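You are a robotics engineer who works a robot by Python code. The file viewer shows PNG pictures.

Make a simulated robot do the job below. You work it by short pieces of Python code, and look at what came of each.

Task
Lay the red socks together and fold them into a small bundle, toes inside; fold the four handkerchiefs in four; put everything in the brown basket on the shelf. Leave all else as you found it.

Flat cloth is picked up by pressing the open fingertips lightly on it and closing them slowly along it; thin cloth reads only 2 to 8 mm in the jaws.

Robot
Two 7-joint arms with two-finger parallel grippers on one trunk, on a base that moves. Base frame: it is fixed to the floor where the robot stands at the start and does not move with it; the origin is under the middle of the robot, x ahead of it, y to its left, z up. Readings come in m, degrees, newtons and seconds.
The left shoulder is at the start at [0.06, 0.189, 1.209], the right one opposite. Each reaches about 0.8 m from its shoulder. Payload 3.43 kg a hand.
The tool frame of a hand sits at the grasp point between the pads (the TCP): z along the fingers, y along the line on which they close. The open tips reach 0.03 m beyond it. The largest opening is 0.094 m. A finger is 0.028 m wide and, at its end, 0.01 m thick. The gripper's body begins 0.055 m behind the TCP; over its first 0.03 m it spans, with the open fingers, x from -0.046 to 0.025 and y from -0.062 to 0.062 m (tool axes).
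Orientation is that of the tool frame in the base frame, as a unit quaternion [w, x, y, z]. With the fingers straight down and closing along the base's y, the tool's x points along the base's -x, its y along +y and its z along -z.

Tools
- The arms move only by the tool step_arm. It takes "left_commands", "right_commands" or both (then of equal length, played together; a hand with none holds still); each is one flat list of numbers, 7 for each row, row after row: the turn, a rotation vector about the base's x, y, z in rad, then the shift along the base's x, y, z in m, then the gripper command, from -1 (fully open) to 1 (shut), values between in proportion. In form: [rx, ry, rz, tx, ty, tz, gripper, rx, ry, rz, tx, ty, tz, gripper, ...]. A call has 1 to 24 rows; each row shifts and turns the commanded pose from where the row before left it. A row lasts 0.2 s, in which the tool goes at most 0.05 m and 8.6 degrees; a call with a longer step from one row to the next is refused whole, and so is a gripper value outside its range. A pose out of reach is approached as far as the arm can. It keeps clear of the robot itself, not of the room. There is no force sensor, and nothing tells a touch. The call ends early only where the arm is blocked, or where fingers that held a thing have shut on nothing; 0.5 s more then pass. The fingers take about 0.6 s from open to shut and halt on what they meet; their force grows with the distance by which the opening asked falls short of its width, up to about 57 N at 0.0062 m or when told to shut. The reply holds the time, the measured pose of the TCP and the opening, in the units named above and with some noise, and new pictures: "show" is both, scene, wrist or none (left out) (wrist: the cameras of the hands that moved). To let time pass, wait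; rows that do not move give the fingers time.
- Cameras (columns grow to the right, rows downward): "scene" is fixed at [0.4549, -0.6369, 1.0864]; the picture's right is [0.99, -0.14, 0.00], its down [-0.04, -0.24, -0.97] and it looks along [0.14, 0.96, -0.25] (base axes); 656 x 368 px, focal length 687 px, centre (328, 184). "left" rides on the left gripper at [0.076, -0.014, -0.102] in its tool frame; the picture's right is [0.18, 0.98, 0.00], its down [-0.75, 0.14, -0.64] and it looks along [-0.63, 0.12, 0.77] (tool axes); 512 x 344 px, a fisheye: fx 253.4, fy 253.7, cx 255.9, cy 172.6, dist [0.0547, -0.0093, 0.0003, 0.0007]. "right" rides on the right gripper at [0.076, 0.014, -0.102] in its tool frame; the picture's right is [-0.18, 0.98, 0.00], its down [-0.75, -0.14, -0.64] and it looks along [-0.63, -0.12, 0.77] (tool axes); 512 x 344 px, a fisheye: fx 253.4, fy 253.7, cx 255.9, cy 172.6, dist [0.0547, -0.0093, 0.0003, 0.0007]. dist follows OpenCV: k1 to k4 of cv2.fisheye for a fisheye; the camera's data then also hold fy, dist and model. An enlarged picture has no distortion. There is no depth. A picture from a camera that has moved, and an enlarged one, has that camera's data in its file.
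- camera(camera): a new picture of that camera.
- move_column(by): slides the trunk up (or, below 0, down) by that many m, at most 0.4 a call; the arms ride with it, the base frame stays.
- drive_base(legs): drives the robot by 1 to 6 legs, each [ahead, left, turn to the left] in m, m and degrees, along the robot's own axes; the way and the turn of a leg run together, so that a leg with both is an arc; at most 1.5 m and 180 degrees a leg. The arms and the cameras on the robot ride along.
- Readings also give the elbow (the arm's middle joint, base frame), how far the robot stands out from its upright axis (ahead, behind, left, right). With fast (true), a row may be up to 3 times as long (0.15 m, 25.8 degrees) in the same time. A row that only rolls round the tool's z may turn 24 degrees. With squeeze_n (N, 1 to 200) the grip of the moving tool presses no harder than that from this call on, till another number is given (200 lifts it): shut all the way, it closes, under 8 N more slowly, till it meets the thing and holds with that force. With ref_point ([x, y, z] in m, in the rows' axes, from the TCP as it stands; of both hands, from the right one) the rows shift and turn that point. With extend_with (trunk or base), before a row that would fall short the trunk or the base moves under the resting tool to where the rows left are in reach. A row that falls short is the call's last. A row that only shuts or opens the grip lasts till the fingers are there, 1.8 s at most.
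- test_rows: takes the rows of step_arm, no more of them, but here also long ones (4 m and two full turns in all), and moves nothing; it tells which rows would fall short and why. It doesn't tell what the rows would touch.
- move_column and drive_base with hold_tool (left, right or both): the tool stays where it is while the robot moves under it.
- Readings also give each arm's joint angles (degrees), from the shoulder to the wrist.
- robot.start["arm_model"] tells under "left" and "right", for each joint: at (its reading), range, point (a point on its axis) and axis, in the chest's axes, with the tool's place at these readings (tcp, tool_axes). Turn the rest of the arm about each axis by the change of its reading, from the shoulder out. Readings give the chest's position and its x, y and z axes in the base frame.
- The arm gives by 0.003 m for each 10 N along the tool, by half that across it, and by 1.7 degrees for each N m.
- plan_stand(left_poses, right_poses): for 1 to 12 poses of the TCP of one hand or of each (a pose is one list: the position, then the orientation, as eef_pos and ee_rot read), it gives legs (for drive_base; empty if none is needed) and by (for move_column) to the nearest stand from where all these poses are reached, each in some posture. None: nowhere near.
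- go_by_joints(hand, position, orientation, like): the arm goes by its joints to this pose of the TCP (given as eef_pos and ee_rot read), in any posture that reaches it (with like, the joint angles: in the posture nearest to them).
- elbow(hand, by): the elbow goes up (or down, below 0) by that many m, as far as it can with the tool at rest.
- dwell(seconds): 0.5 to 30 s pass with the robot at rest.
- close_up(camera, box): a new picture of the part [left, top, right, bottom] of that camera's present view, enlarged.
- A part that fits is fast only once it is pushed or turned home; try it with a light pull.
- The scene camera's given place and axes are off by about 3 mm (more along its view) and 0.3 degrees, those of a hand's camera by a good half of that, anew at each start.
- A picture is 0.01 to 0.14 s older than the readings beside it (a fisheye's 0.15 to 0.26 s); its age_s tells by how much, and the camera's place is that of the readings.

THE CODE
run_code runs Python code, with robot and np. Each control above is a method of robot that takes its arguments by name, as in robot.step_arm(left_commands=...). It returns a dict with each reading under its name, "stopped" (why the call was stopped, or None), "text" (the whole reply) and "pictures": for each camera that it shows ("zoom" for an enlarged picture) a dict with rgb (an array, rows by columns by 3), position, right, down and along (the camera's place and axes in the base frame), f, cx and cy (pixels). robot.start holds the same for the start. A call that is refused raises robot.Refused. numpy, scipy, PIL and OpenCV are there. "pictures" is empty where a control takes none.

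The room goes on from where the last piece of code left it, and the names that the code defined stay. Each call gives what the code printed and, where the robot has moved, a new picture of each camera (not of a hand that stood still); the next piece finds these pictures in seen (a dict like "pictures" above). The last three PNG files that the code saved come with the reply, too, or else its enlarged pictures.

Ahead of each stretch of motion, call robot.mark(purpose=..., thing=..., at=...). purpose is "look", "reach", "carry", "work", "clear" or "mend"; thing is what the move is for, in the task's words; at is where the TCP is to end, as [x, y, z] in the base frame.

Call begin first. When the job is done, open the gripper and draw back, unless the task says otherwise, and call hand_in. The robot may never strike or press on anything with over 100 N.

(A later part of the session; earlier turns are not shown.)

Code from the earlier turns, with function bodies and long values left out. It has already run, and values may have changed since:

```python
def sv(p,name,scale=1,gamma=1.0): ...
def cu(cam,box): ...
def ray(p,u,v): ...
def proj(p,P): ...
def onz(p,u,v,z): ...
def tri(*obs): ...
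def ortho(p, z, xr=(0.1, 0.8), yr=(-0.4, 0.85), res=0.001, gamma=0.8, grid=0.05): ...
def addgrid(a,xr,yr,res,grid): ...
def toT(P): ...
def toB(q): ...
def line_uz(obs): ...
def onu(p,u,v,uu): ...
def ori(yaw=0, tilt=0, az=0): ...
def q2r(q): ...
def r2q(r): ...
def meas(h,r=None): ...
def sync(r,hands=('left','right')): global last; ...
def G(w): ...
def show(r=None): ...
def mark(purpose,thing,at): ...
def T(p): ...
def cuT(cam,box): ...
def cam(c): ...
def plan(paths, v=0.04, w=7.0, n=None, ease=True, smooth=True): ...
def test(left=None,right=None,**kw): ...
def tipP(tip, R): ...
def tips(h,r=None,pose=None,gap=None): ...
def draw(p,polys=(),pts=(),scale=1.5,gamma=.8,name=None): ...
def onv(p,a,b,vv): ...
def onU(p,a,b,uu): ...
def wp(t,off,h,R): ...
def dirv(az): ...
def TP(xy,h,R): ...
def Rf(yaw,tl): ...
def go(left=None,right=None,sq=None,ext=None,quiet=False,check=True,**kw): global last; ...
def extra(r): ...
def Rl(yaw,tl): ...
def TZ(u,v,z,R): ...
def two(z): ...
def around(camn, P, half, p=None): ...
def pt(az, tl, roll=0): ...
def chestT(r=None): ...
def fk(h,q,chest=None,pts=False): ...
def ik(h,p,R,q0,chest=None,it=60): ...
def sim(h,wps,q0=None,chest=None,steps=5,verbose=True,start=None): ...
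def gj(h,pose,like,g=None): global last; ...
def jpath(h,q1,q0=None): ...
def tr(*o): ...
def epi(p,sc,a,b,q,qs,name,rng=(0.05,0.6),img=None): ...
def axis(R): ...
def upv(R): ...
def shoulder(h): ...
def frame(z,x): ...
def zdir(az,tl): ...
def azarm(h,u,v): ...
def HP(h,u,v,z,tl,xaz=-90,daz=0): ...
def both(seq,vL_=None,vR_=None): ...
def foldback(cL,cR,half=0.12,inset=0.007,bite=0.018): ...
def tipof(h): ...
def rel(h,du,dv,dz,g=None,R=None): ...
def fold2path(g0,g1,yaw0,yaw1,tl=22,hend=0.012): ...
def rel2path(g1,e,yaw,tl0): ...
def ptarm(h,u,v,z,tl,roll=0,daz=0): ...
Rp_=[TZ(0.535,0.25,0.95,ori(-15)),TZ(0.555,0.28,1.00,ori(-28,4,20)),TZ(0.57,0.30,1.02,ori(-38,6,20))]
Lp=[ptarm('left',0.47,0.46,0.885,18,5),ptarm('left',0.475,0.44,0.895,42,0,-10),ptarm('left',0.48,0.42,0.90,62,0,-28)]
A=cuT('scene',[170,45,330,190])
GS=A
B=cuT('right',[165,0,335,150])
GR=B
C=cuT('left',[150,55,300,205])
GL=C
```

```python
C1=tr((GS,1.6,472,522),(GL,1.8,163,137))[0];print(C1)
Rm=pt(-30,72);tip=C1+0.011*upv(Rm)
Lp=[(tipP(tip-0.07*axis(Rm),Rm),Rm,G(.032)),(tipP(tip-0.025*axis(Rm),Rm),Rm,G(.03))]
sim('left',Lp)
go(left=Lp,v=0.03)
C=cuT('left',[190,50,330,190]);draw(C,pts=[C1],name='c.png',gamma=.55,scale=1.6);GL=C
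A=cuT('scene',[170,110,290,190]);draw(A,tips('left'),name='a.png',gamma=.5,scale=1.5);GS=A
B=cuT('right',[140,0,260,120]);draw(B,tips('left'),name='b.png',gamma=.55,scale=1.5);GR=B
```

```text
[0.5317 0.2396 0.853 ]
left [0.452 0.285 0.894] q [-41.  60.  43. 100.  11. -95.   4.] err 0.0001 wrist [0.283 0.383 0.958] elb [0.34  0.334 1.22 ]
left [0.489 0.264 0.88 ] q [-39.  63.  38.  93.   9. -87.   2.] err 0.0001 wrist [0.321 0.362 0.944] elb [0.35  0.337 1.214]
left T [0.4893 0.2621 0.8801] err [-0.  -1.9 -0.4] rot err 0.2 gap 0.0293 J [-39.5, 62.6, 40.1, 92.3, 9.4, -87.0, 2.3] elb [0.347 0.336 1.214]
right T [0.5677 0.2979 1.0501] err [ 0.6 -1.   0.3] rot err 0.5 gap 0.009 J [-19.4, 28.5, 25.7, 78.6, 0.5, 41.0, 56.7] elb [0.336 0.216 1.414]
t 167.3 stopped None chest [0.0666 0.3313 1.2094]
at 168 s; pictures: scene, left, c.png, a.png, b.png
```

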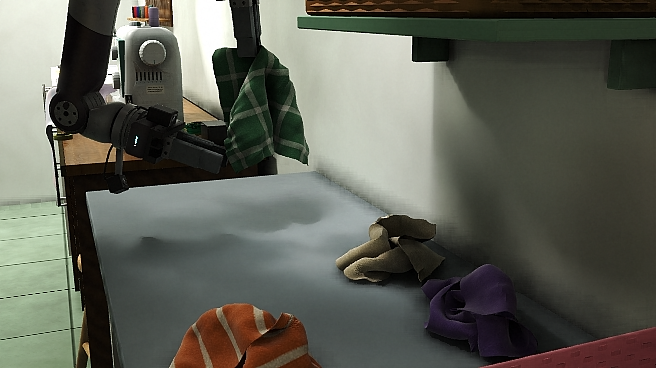

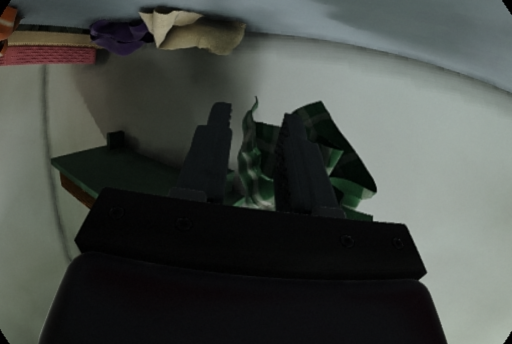

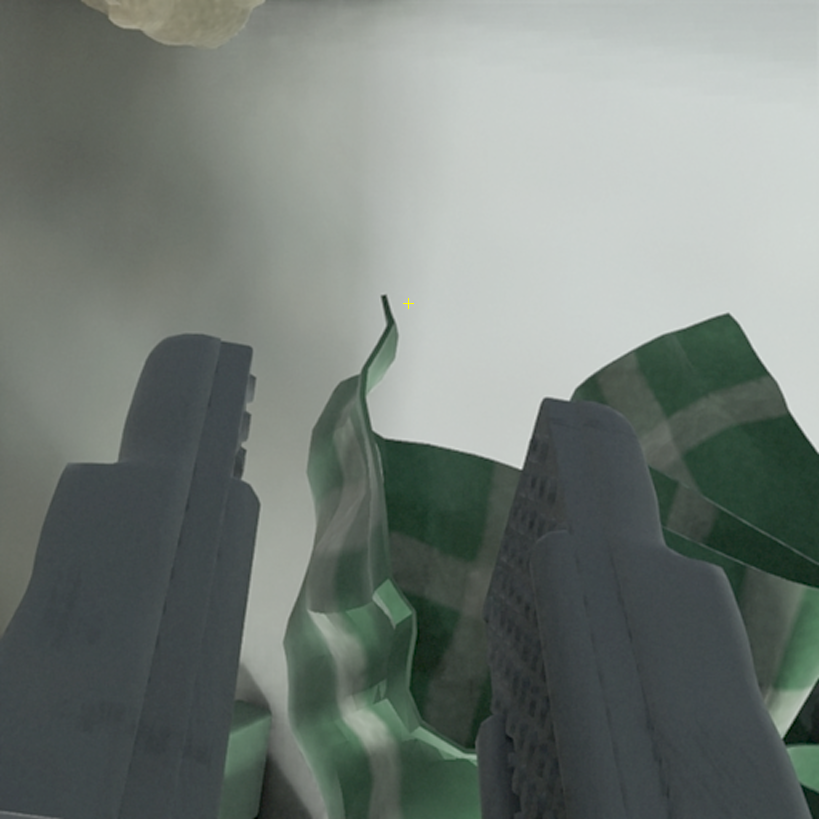

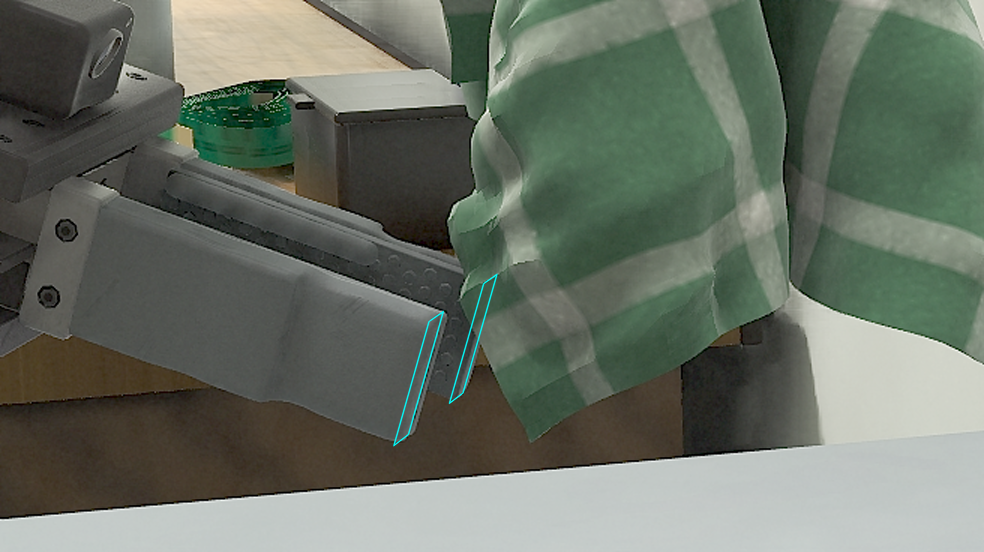

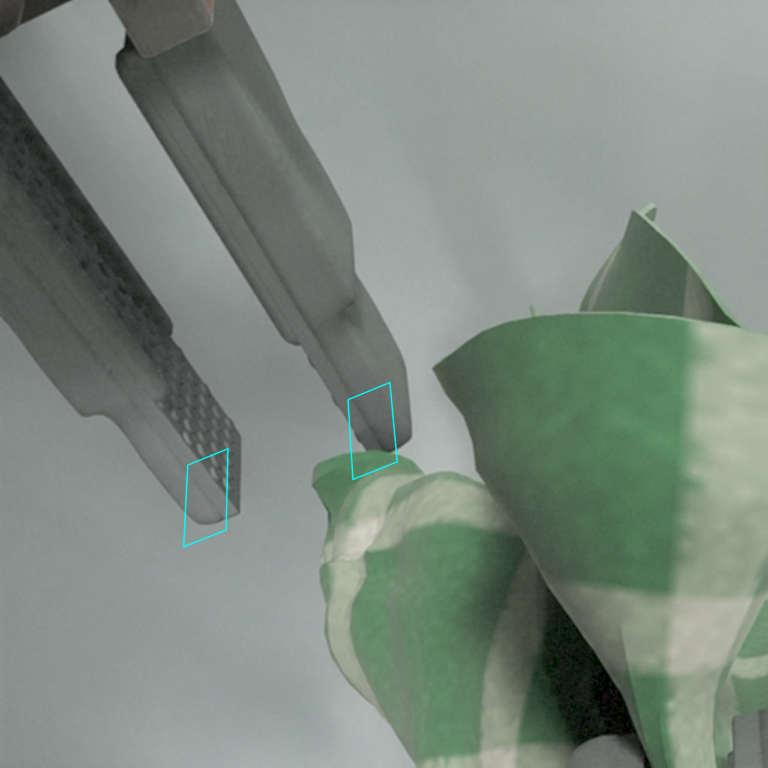

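```python
tip=C1+0.008*upv(Rm)+Rm.apply([0,-0.003,0])
go(left=[(tipP(tip+0.008*axis(Rm),Rm),Rm,G(.026))],v=0.012,quiet=True)
go(left=[(None,None,1)],n=[1],ease=False,sq=200)
A=cuT('scene',[170,110,290,190]);draw(A,name='a.png',gamma=.5,scale=1.2)
Lp=[HP('left',0.505,0.28,0.90,58,150),HP('left',0.48,0.335,0.965,42,120)]
Rp_=[TZ(0.575,0.275,1.01,ori(-25,6,15)),TZ(0.58,0.235,0.985,ori(-5,8,10))]
sim('left',Lp);sim('right',Rp_)
go(left=Lp,right=Rp_,v=0.03)
```

```text
left T [0.5143 0.2447 0.8662] err [ 0.1 -1.5 -1.2] rot err 0.2 gap 0.0018 J [-39.0, 66.6, 36.7, 86.2, 8.9, -81.6, 1.3] elb [0.351 0.336 1.203]
right T [0.5677 0.2979 1.0501] err [ 0.6 -1.   0.3] rot err 0.5 gap 0.009 J [-19.4, 28.5, 25.8, 78.6, 0.5, 41.0, 56.7] elb [0.336 0.216 1.414]
t 169.4 stopped None chest [0.0667 0.3313 1.2094]
left [0.483 0.294 0.916] q [-32.  47.  38. 108.   0. -71.   4.] err 0.0000 wrist [0.337 0.386 1.024] elb [0.36  0.372 1.296]
left [0.462 0.344 0.987] q [-27.  26.  30. 126.  -0. -45. -41.] err 0.0000 wrist [0.341 0.408 1.14 ] elb [0.321 0.418 1.411]
right [0.572 0.274 1.04 ] q [-17.  29.  27.  79.  -0.  39.  42.] err 0.0001 wrist [0.551 0.269 1.244] elb [0.343 0.207 1.409]
right [0.576 0.234 1.015] q [-12.  29.  30.  81.  -0.  32.  17.] err 0.0002 wrist [0.548 0.229 1.218] elb [0.35  0.189 1.401]
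left T [0.4625 0.3422 0.9867] err [ 0.3 -2.1 -0.6] rot err 0.4 gap 0.0018 J [-28.1, 25.7, 31.0, 126.1, 0.9, -45.0, -40.5] elb [0.32  0.415 1.411]
right T [0.5759 0.2344 1.0143] err [ 0.   0.1 -0.4] rot err 0.2 gap 0.002 J [-11.8, 28.8, 29.6, 81.4, -0.3, 32.3, 16.7] elb [0.349 0.189 1.403]
t 172.1 stopped None chest [0.0666 0.3315 1.2094]
at 172 s; pictures: scene, right, left, a.png
```

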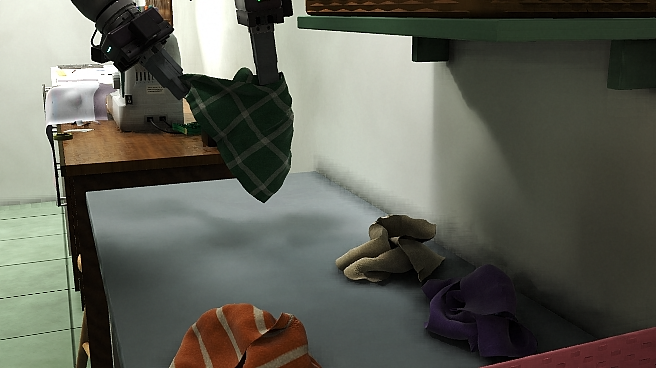

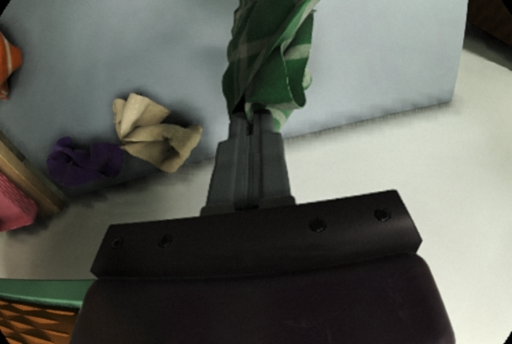

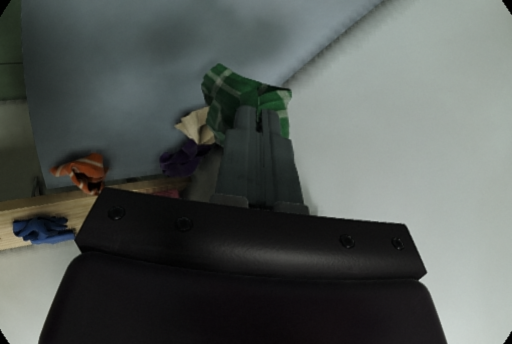

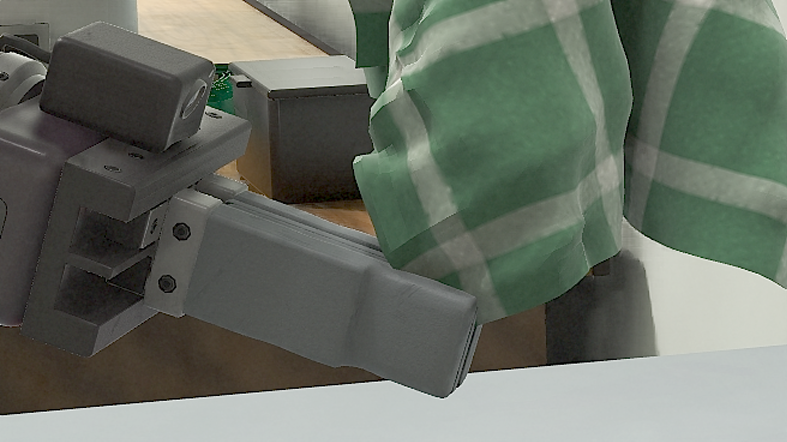

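```python
go(right=[rel('right',0.003,-0.003,0.002,G(.04))],n=[2],ease=False,quiet=True,sq=200)
Lp=[HP('left',0.50,0.36,1.02,32,108),HP('left',0.52,0.385,1.06,20,96),HP('left',0.53,0.39,1.07,16,90),HP('left',0.53,0.39,1.07,16,90)]
Rp_=[ptarm('right',0.56,0.19,1.0,16,-3),ptarm('right',0.50,0.16,0.94,32,0),TZ(0.46,0.19,0.885,pt(30,50))+(G(.07),),TZ(0.45,0.225,0.865,pt(55,62))]
sim('left',Lp);sim('right',Rp_)
go(left=Lp,right=Rp_,v=0.035)
last=robot.dwell(seconds=0.6)
A=cuT('right',[200,40,370,210]);draw(A,name='a.png',gamma=.55,scale=1.7);GR=A
B=cuT('scene',[130,15,310,215]);draw(B,name='b.png',gamma=.55,scale=1.8);GS=B
C=cuT('left',[160,0,400,190]);draw(C,name='c.png',gamma=.55,scale=1.7);GL=C
```

```text
left [0.485 0.366 1.045] q [-23.  18.  19. 126.  -0. -15. -53.] err 0.0000 wrist [0.386 0.409 1.219] elb [0.282 0.453 1.468]
left [0.51  0.388 1.088] q [-19.  30. -13. 129.   0.  13. -67.] err 0.0002 wrist [0.444 0.411 1.281] elb [0.277 0.468 1.488]
left [0.522 0.393 1.099] q [-18.  32. -14. 124.   0.  23. -73.] err 0.0001 wrist [0.468 0.41  1.296] elb [0.282 0.47  1.486]
left [0.522 0.393 1.099] q [-18.  32. -14. 124.   0.  23. -73.] err 0.0001 wrist [0.468 0.41  1.296] elb [0.282 0.47  1.486]
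right [0.552 0.189 1.029] q [-6. 17. 35. 93. -0. 18.  3.] err 0.0000 wrist [0.496 0.183 1.226] elb [0.316 0.163 1.431]
right [0.484 0.159 0.965] q [ -3. -18.  91.  84.   0.  -9.  -0.] err 0.0002 wrist [0.376 0.154 1.139] elb [0.237 0.147 1.374]
right [0.44  0.179 0.904] q [ 13.   4.  95.  83. -42. -52.  -2.] err 0.0002 wrist [0.304 0.1   1.036] elb [0.283 0.105 1.308]
right [0.435 0.203 0.879] q [ 23.  27.  90.  64. -77. -62.  -2.] err 0.0000 wrist [0.331 0.055 0.975] elb [0.306 0.065 1.247]
left T [0.5221 0.3901 1.098 ] err [-0.  -2.4 -0.8] rot err 0.2 gap 0.0018 J [-18.1, 21.2, 6.1, 113.2, -0.5, 23.4, -71.9] elb [0.278 0.471 1.483]
right T [0.4356 0.2034 0.8797] err [0.8 0.1 0.6] rot err 0.4 gap 0.0705 J [22.8, 40.1, 68.1, 82.8, -72.9, -64.8, -11.8] elb [0.347 0.049 1.249]
t 178.1 stopped None chest [0.0662 0.331  1.2094]
at 179 s; pictures: scene, right, left, a.png, b.png, c.png
```

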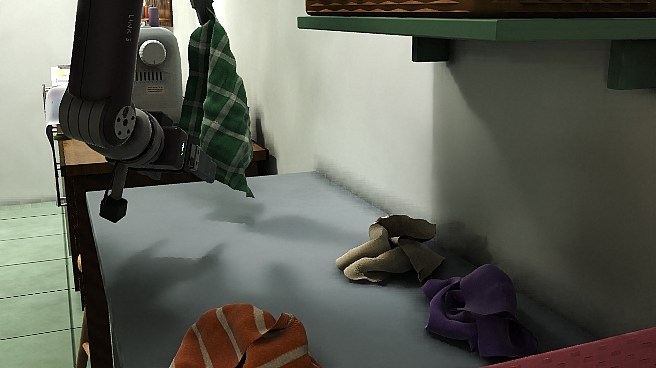

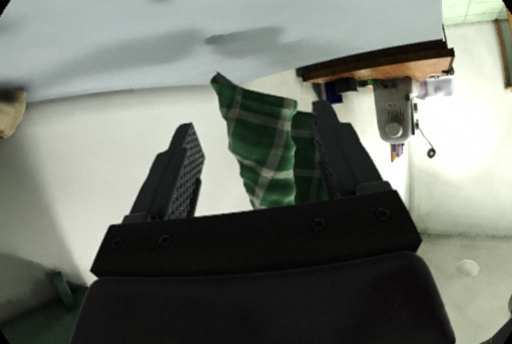

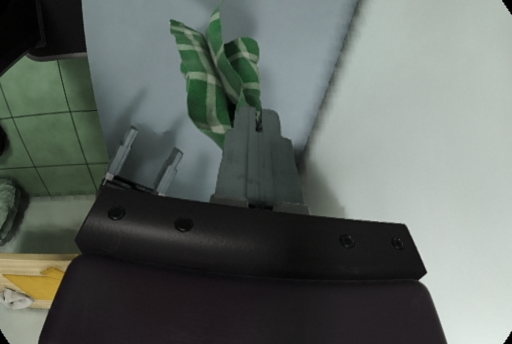

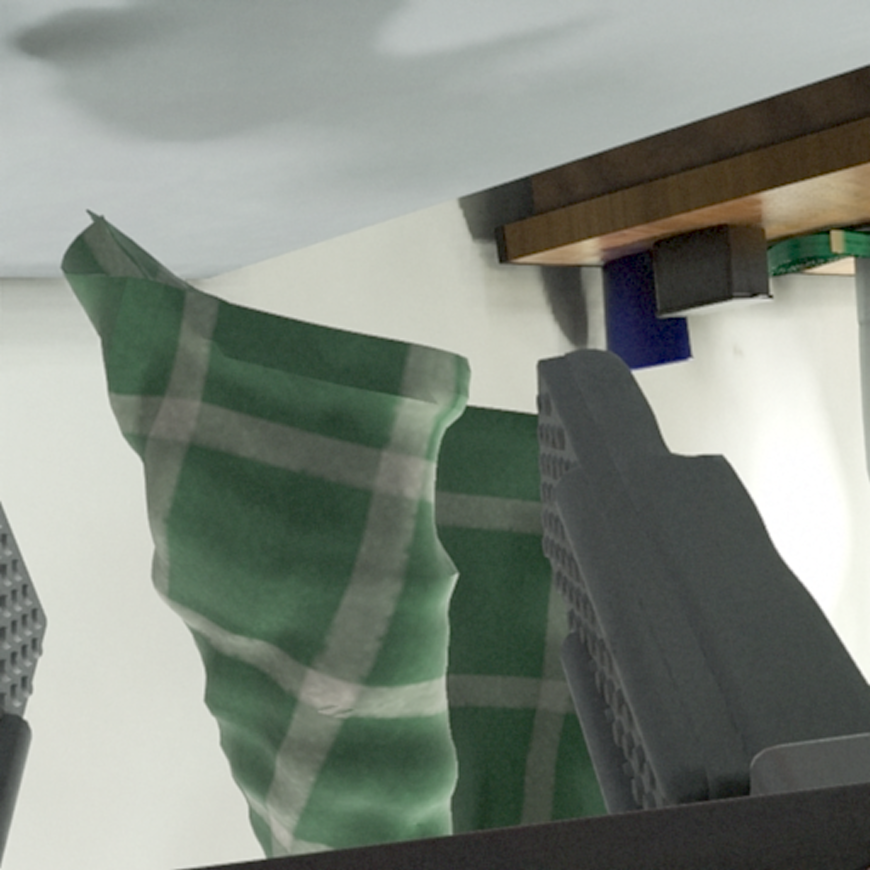

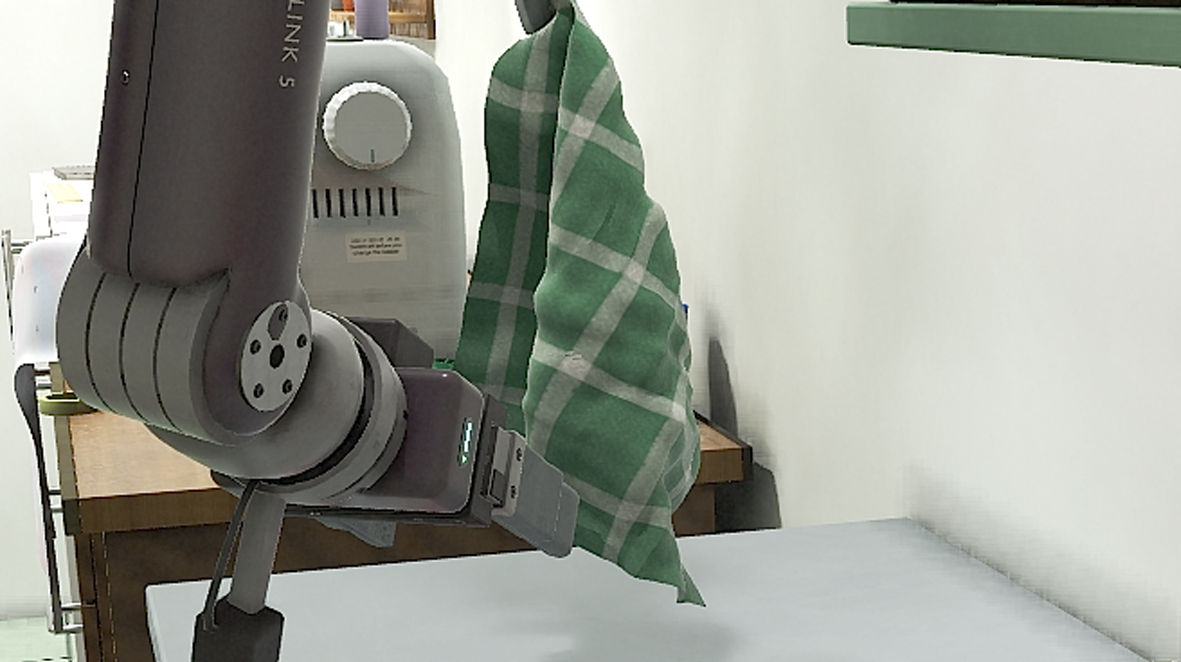

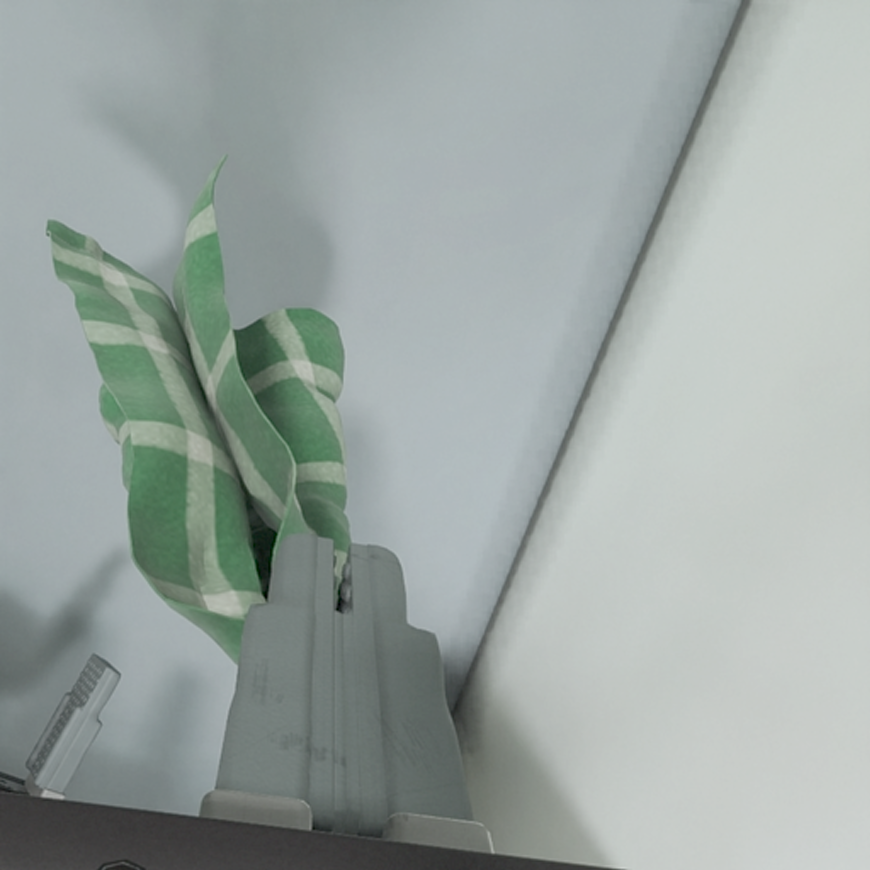

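```python
print(onz(GL,50/1.7,222/1.7,0.87),onz(GL,225/1.7,155/1.7,0.87),onz(GL,170/1.7,300/1.7,0.84))
Lp=[HP('left',0.53,0.39,1.07,16,90+k) for k in(33,66,100)]
go(left=Lp,w=8)
last=robot.dwell(seconds=0.6)
A=cuT('right',[200,40,370,210]);draw(A,name='a.png',gamma=.55,scale=1.7);GR=A
B=cuT('scene',[130,15,310,215]);draw(B,name='b.png',gamma=.55,scale=1.8);GS=B
C=cuT('left',[120,0,360,170]);draw(C,name='c.png',gamma=.55,scale=1.7);GL=C
```

```text
[0.4747 0.405  0.87  ] [0.5339 0.433  0.87  ] [0.5196 0.3768 0.84  ]
left T [0.5219 0.3897 1.0979] err [-0.2 -2.8 -0.9] rot err 0.2 gap 0.0018 J [-18.1, 20.3, 7.9, 112.2, -0.6, 23.6, 29.6] elb [0.278 0.47  1.482]
right T [0.4358 0.2032 0.8797] err [ 1.  -0.1  0.6] rot err 0.3 gap 0.0705 J [22.8, 40.1, 68.1, 82.8, -72.9, -64.8, -11.8] elb [0.347 0.049 1.249]
t 181.7 stopped None chest [0.0663 0.3309 1.2094]
at 183 s; pictures: scene, left, a.png, b.png, c.png
```

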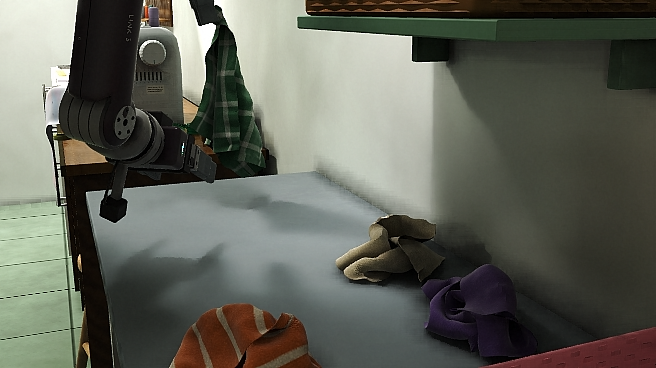

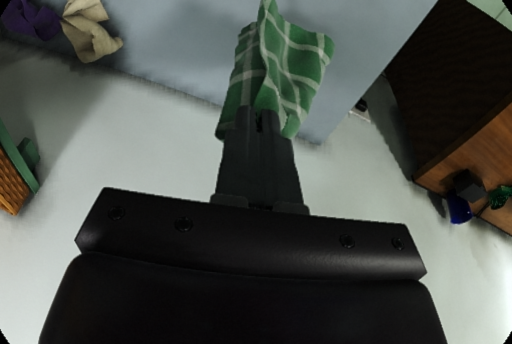

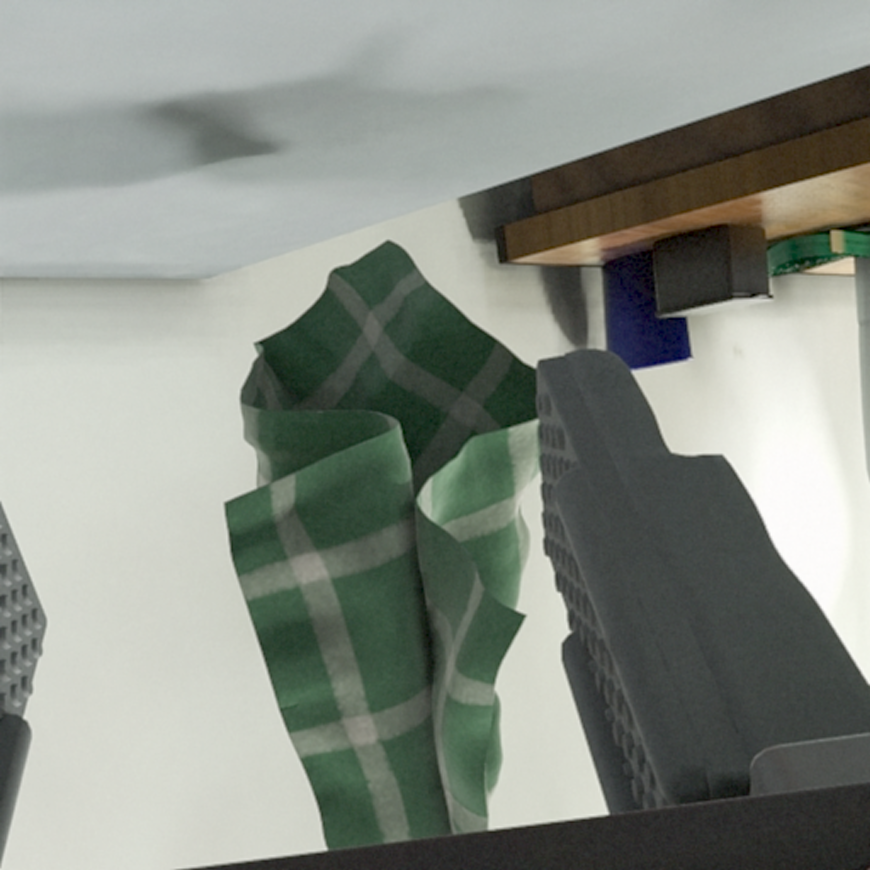

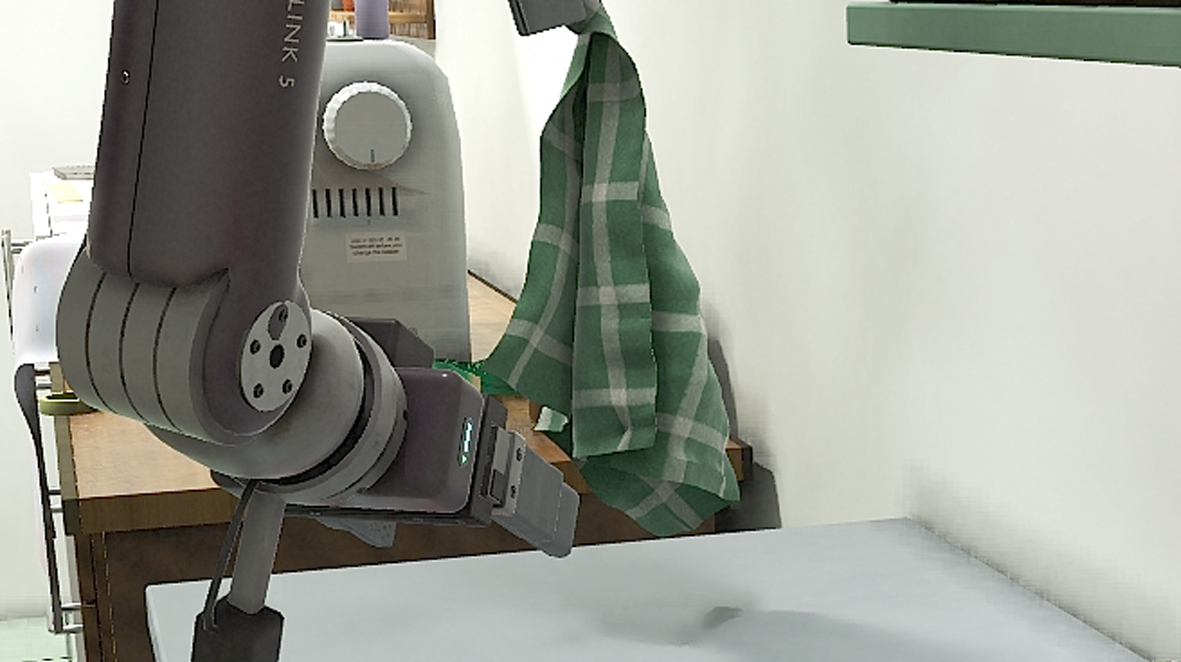

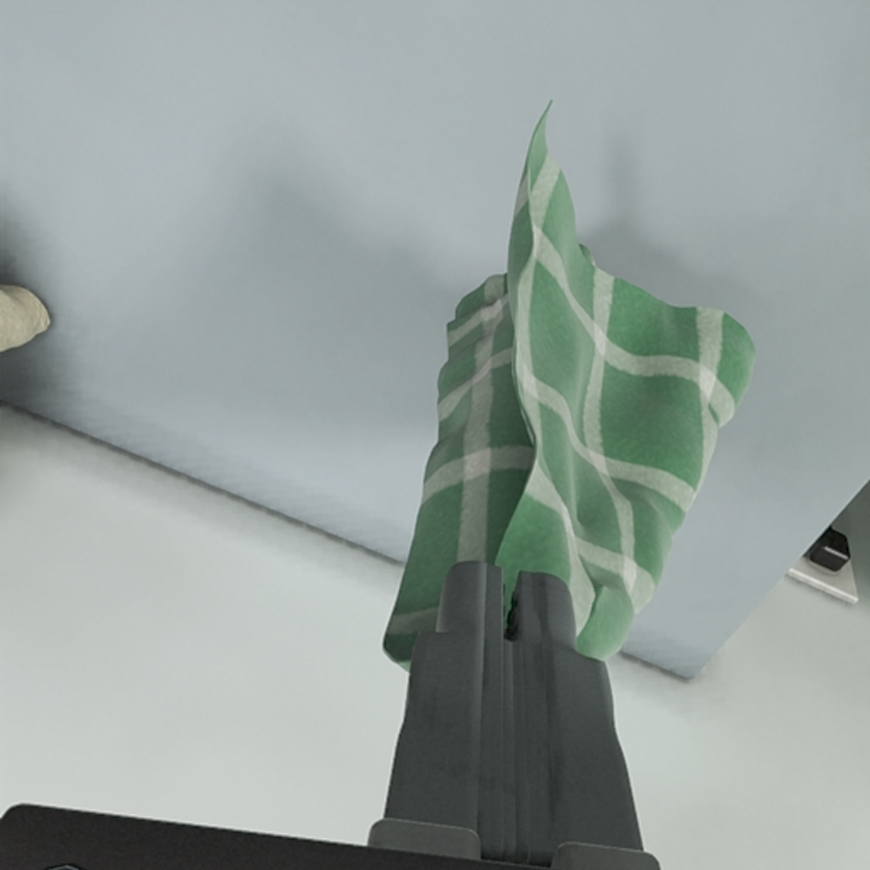

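```python
print('X1',tr((GR,1.7,226,503),(GS,1.8,655,447),(GL,1.7,448,322)),tr((GR,1.7,226,503),(GS,1.8,655,447)))
print('X1 bottom edge',tr((GR,1.7,283,480),(GS,1.8,622,451)),tr((GR,1.7,398,428),(GS,1.8,578,457)))
print('X1 up',tr((GR,1.7,245,587),(GS,1.8,655,396)),tr((GR,1.7,295,745),(GS,1.8,648,291)))
print('X2',tr((GR,1.7,524,616),(GS,1.8,460,368),(GL,1.7,551,100)))
print('X2 edge',tr((GR,1.7,482,585),(GS,1.8,497,380)),tr((GR,1.7,492,700),(GS,1.8,512,322)))
```

```text
X1 (array([0.567 , 0.3432, 0.8697]), [0.0011, 0.0052, 0.0043]) (array([0.5599, 0.3339, 0.8696]), [0.0005, 0.0005])
X1 bottom edge (array([0.5458, 0.3423, 0.8666]), [0.0, 0.0]) (array([0.5316, 0.3777, 0.8581]), [0.0002, 0.0002])
X1 up (array([0.5619, 0.3381, 0.8934]), [0.0001, 0.0001]) (array([0.5631, 0.3493, 0.9425]), [0.0002, 0.0002])
X2 (array([0.4812, 0.3552, 0.909 ]), [0.0059, 0.0089, 0.0039])
X2 edge (array([0.4904, 0.3466, 0.9013]), [0.0038, 0.0038]) (array([0.4982, 0.3538, 0.9299]), [0.0009, 0.0009])
at 183 s; pictures: none, as the robot has not moved
```

```python
Lp=[HP('left',0.53,0.39,1.07,16,90+k) for k in(78,55)]
Rp_=[TZ(0.48,0.23,0.868,pt(66,65))+(G(.06),),TZ(0.51,0.24,0.872,pt(78,68))+(G(.05),)]
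sim('right',Rp_)
go(left=Lp,right=Rp_,w=5)
last=robot.dwell(seconds=0.6)
A=cuT('right',[180,40,350,210]);draw(A,name='a.png',gamma=.55,scale=1.7);GR=A
B=cuT('scene',[160,80,300,210]);draw(B,name='b.png',gamma=.55,scale=1.8);GS=B
C=cuT('left',[150,0,350,150]);draw(C,name='c.png',gamma=.55,scale=1.7);GL=C
```

```text
right [0.469 0.205 0.881] q [ 21.  48.  59.  74. -87. -65.  -1.] err 0.0000 wrist [0.393 0.035 0.967] elb [0.365 0.046 1.238]
right [0.504 0.213 0.883] q [  18.   57.   48.   64. -101.  -70.   11.] err 0.0000 wrist [0.465 0.027 0.96 ] elb [0.386 0.053 1.22 ]
left T [0.5218 0.3893 1.0985] err [-0.3 -3.3 -0.3] rot err 0.5 gap 0.0018 J [-18.4, 19.7, 8.6, 112.1, -1.5, 23.3, -15.9] elb [0.276 0.47  1.483]
right T [0.505  0.2124 0.8835] err [ 0.8 -0.4  0.3] rot err 0.5 gap 0.0495 J [18.5, 56.8, 48.0, 64.9, -100.9, -69.3, 11.2] elb [0.387 0.054 1.222]
t 186.8 stopped None chest [0.0665 0.3309 1.2094]
at 188 s; pictures: scene, right, left, a.png, b.png, c.png
```

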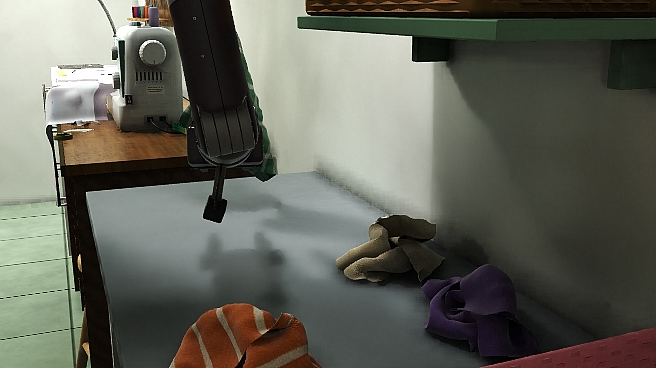

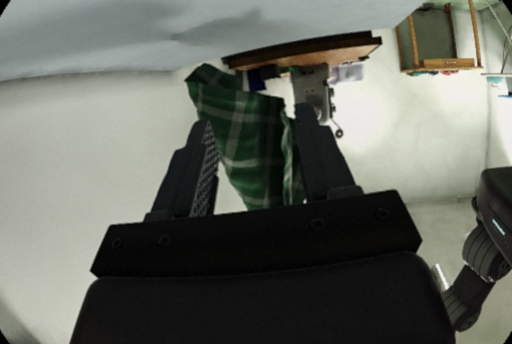

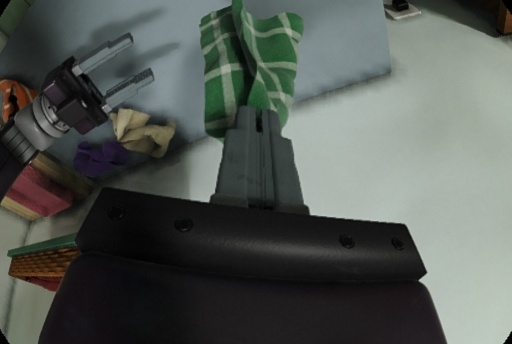

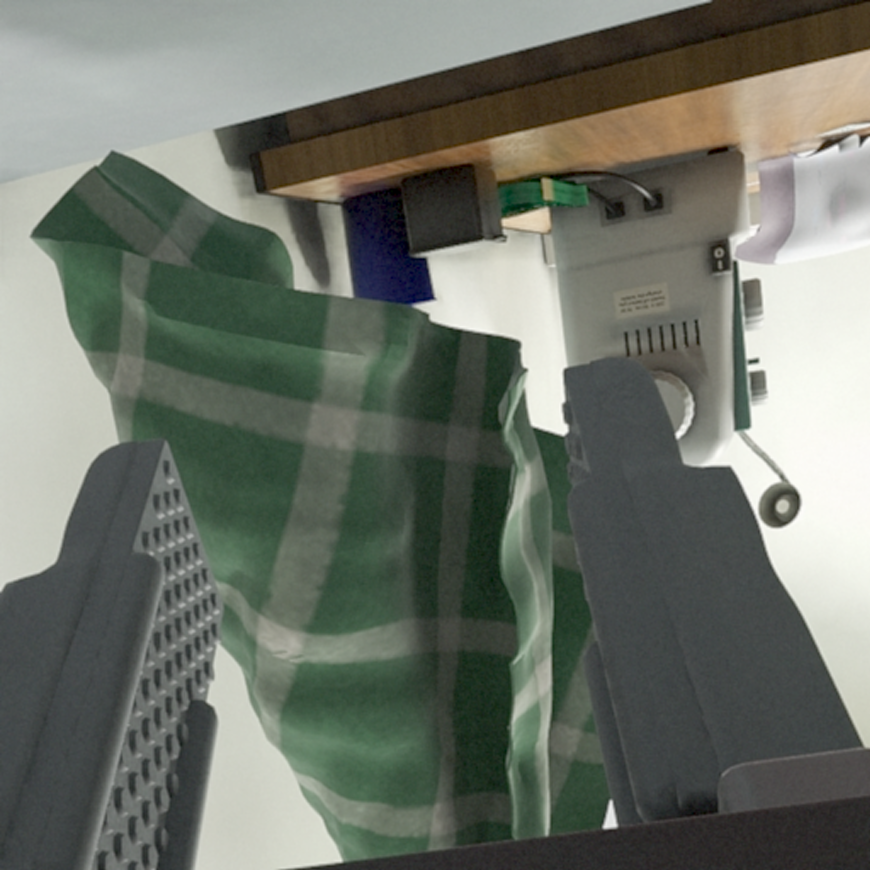

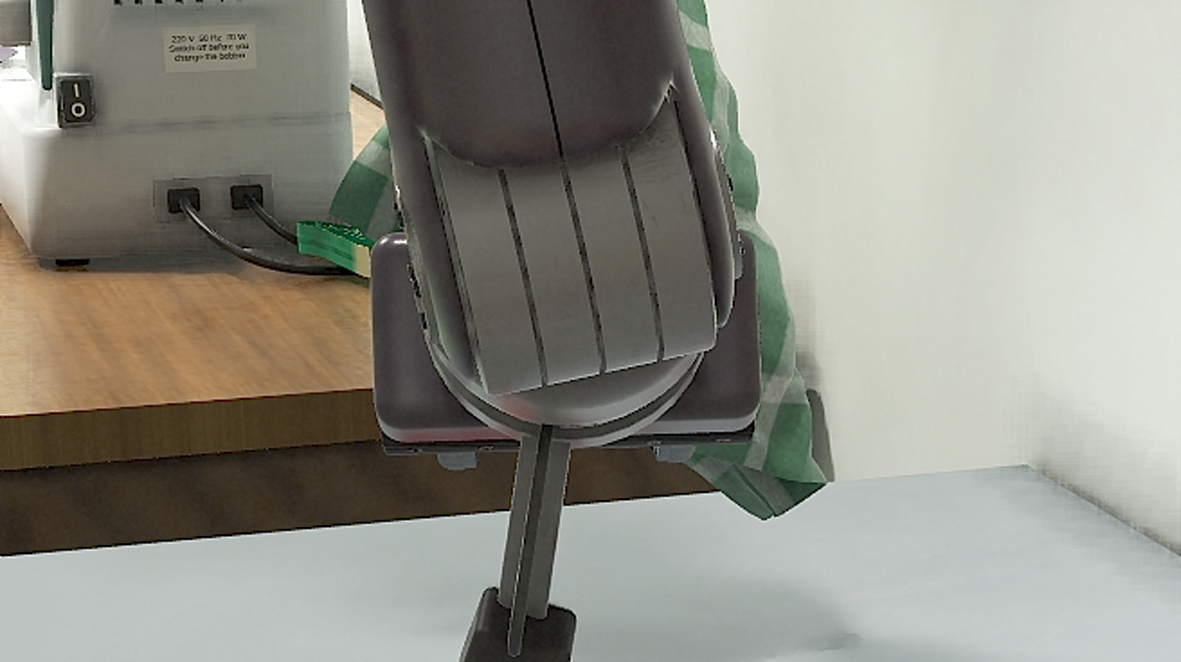

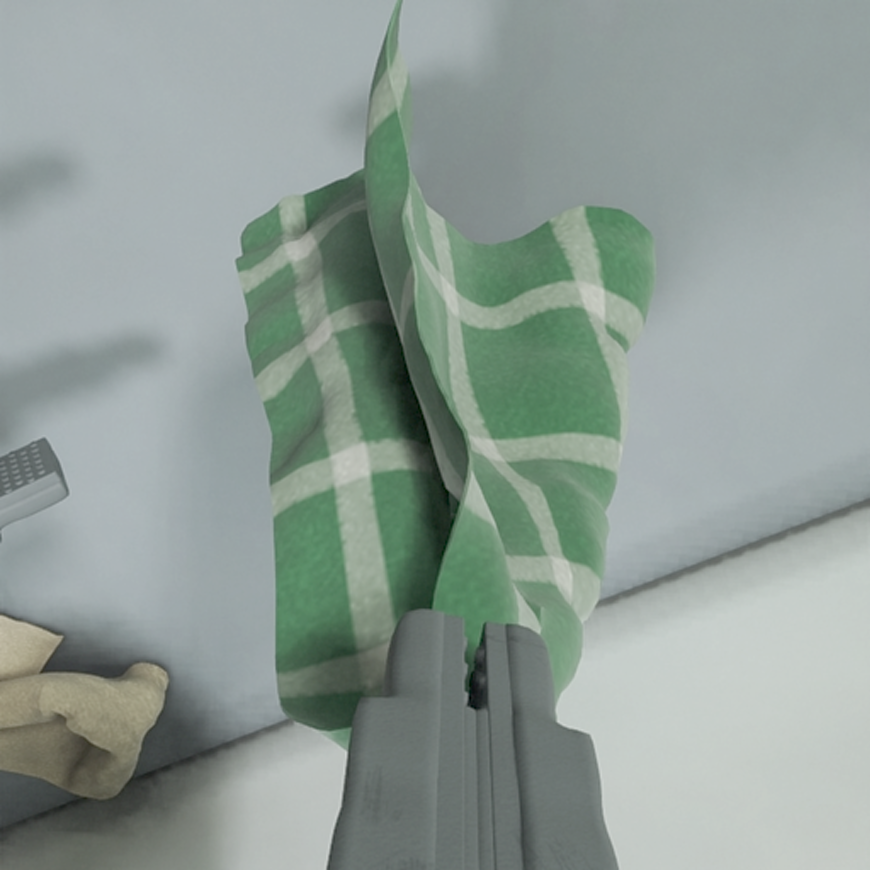

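```python
GR2=cuT('right',[255,80,315,150]);epi(GL,1.7,242,236,GR2,1.6,'a.png',rng=(.15,.5))
for uv in[(527,370),(502,410),(515,460)]:print(uv,tr((GR,1.7,*uv),(GL,1.7,242,236)))
print(tr((GR,1.7,521,342),(GL,1.7,365,170)))
```

```text
(527, 370) (array([0.5104, 0.332 , 0.8667]), [0.0056, 0.0056])
(502, 410) (array([0.5129, 0.3328, 0.8724]), [0.0016, 0.0016])
(515, 460) (array([0.5111, 0.3358, 0.8828]), [0.0004, 0.0004])
(array([0.5155, 0.3721, 0.8616]), [0.0033, 0.0033])
at 188 s; pictures: a.png
```

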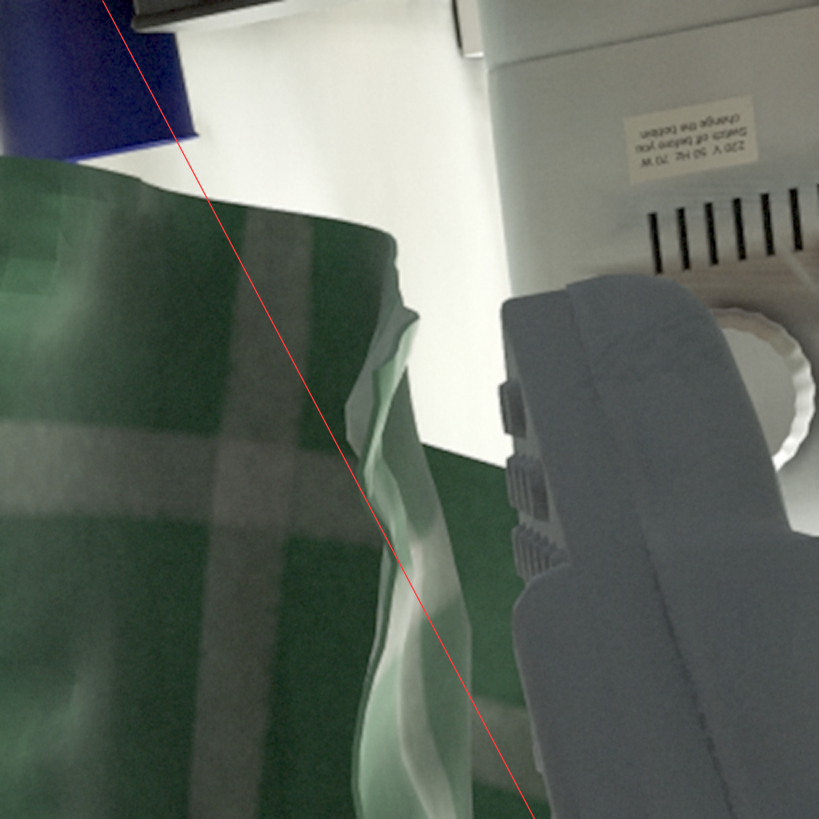

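```python
C1=np.array([0.5125,0.333,0.872]);Rm=pt(81,70);tip=C1+0.008*upv(Rm)
mark('mend','green handkerchief second corner',tip)
go(right=[(tipP(tip-0.03*axis(Rm),Rm),Rm,G(.028)),(tipP(tip+0.02*axis(Rm),Rm),Rm,G(.026))],v=[0.03,0.014])
A=cuT('right',[190,60,330,200]);draw(A,name='a.png',gamma=.55,scale=1.5)
C=cuT('left',[150,0,290,110]);draw(C,name='c.png',gamma=.55,scale=1.5)
```

```text
left T [0.5222 0.3903 1.0981] err [ 0.  -2.2 -0.7] rot err 0.5 gap 0.0018 J [-18.3, 19.7, 8.6, 112.1, -1.4, 23.3, -16.0] elb [0.276 0.469 1.482]
right T [0.5113 0.3269 0.8837] err [-0.2  0.5  0.8] rot err 0.3 gap 0.0275 J [0.7, 57.7, 48.8, 64.1, -85.1, -68.9, 10.0] elb [0.401 0.138 1.216]
t 189.9 stopped None chest [0.0667 0.3314 1.2094]
at 190 s; pictures: scene, right, a.png, c.png
```

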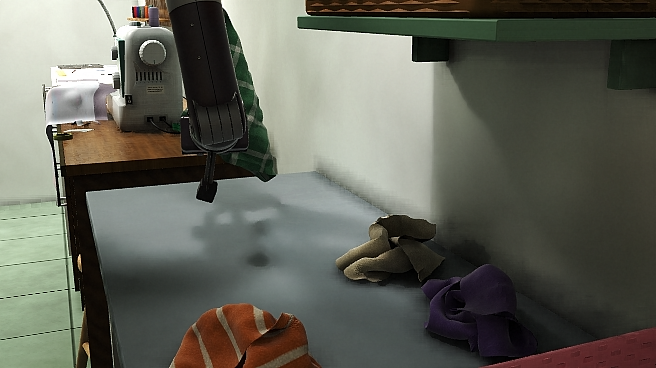

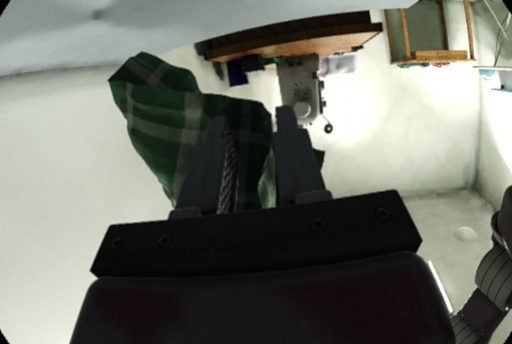

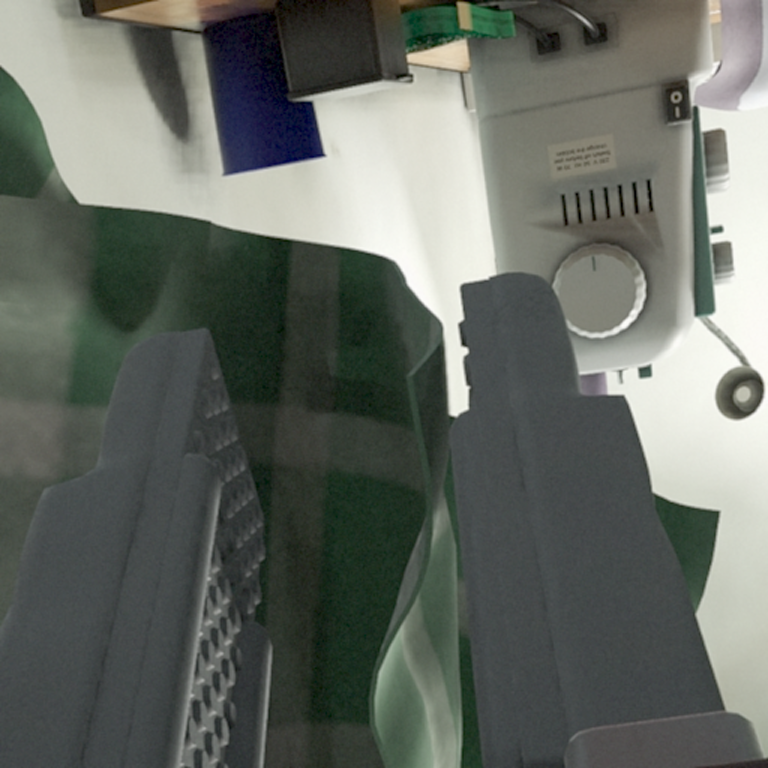

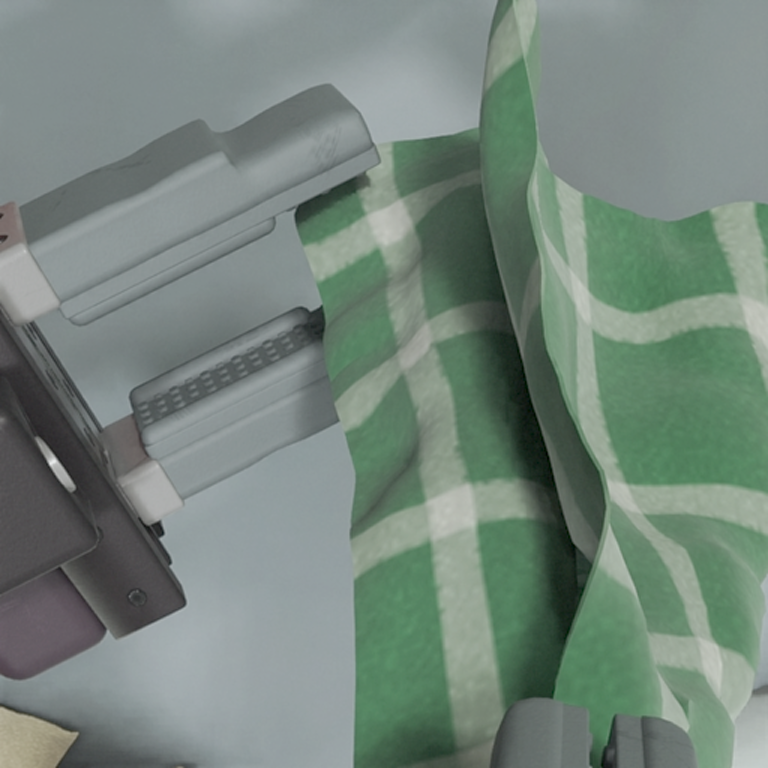

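```python
go(right=[(tipP(tip+0.02*axis(Rm)+Rm.apply([0,0.005,0]),Rm),None,1),rel('right',-0.005,0,0.002,1)],n=[2,1.5],ease=False,quiet=True)
def HPs(h,u,v,z,tl,daz=0,xaz=None): return HP(h,u,v,z,tl,XA[h] if xaz is None else xaz,daz)
XA={'left':90,'right':-90}
Lp=[HPs('left',0.50,0.41,1.06,19,xaz=125),HPs('left',0.46,0.435,1.04,25,xaz=103),HPs('left',0.44,0.452,1.02,30)]
Rp_=[TZ(0.485,0.30,0.925,ori(82,52,58)),HP('right',0.455,0.255,0.985,38,-94,10),HP('right',0.44,0.24,1.02,30)]
for a,b in zip(Lp,Rp_):print(np.linalg.norm(a[0]+.03*axis(a[1])-b[0]-.03*axis(b[1])))
mark('work','spread the green handkerchief',Rp_[-1][0])
go(left=Lp,right=Rp_,v=0.03)
A=cuT('right',[150,0,400,210]);draw(A,name='a.png',gamma=.55,scale=1.3)
B=cuT('scene',[70,30,300,230]);draw(B,name='b.png',gamma=.55,scale=1.4)
C=cuT('left',[100,0,380,210]);draw(C,name='c.png',gamma=.55,scale=1.3)
```

```text
0.17478558292948534
0.1882817038376273
0.21200000000000002
left T [0.4253 0.453  1.0452] err [ 0.  -2.2 -0.8] rot err 0.2 gap 0.0018 J [-12.8, -13.8, 50.6, 124.6, 2.1, -11.5, -81.0] elb [0.208 0.501 1.468]
right T [0.4256 0.2355 1.0461] err [-0.  -0.1  0.1] rot err 0.2 gap 0.0018 J [-17.4, -15.8, 53.8, 120.6, 0.0, -8.6, -75.1] elb [0.202 0.167 1.464]
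t 195.4 stopped None chest [0.0655 0.3315 1.2072]
at 196 s; pictures: scene, right, left, a.png, b.png, c.png
```

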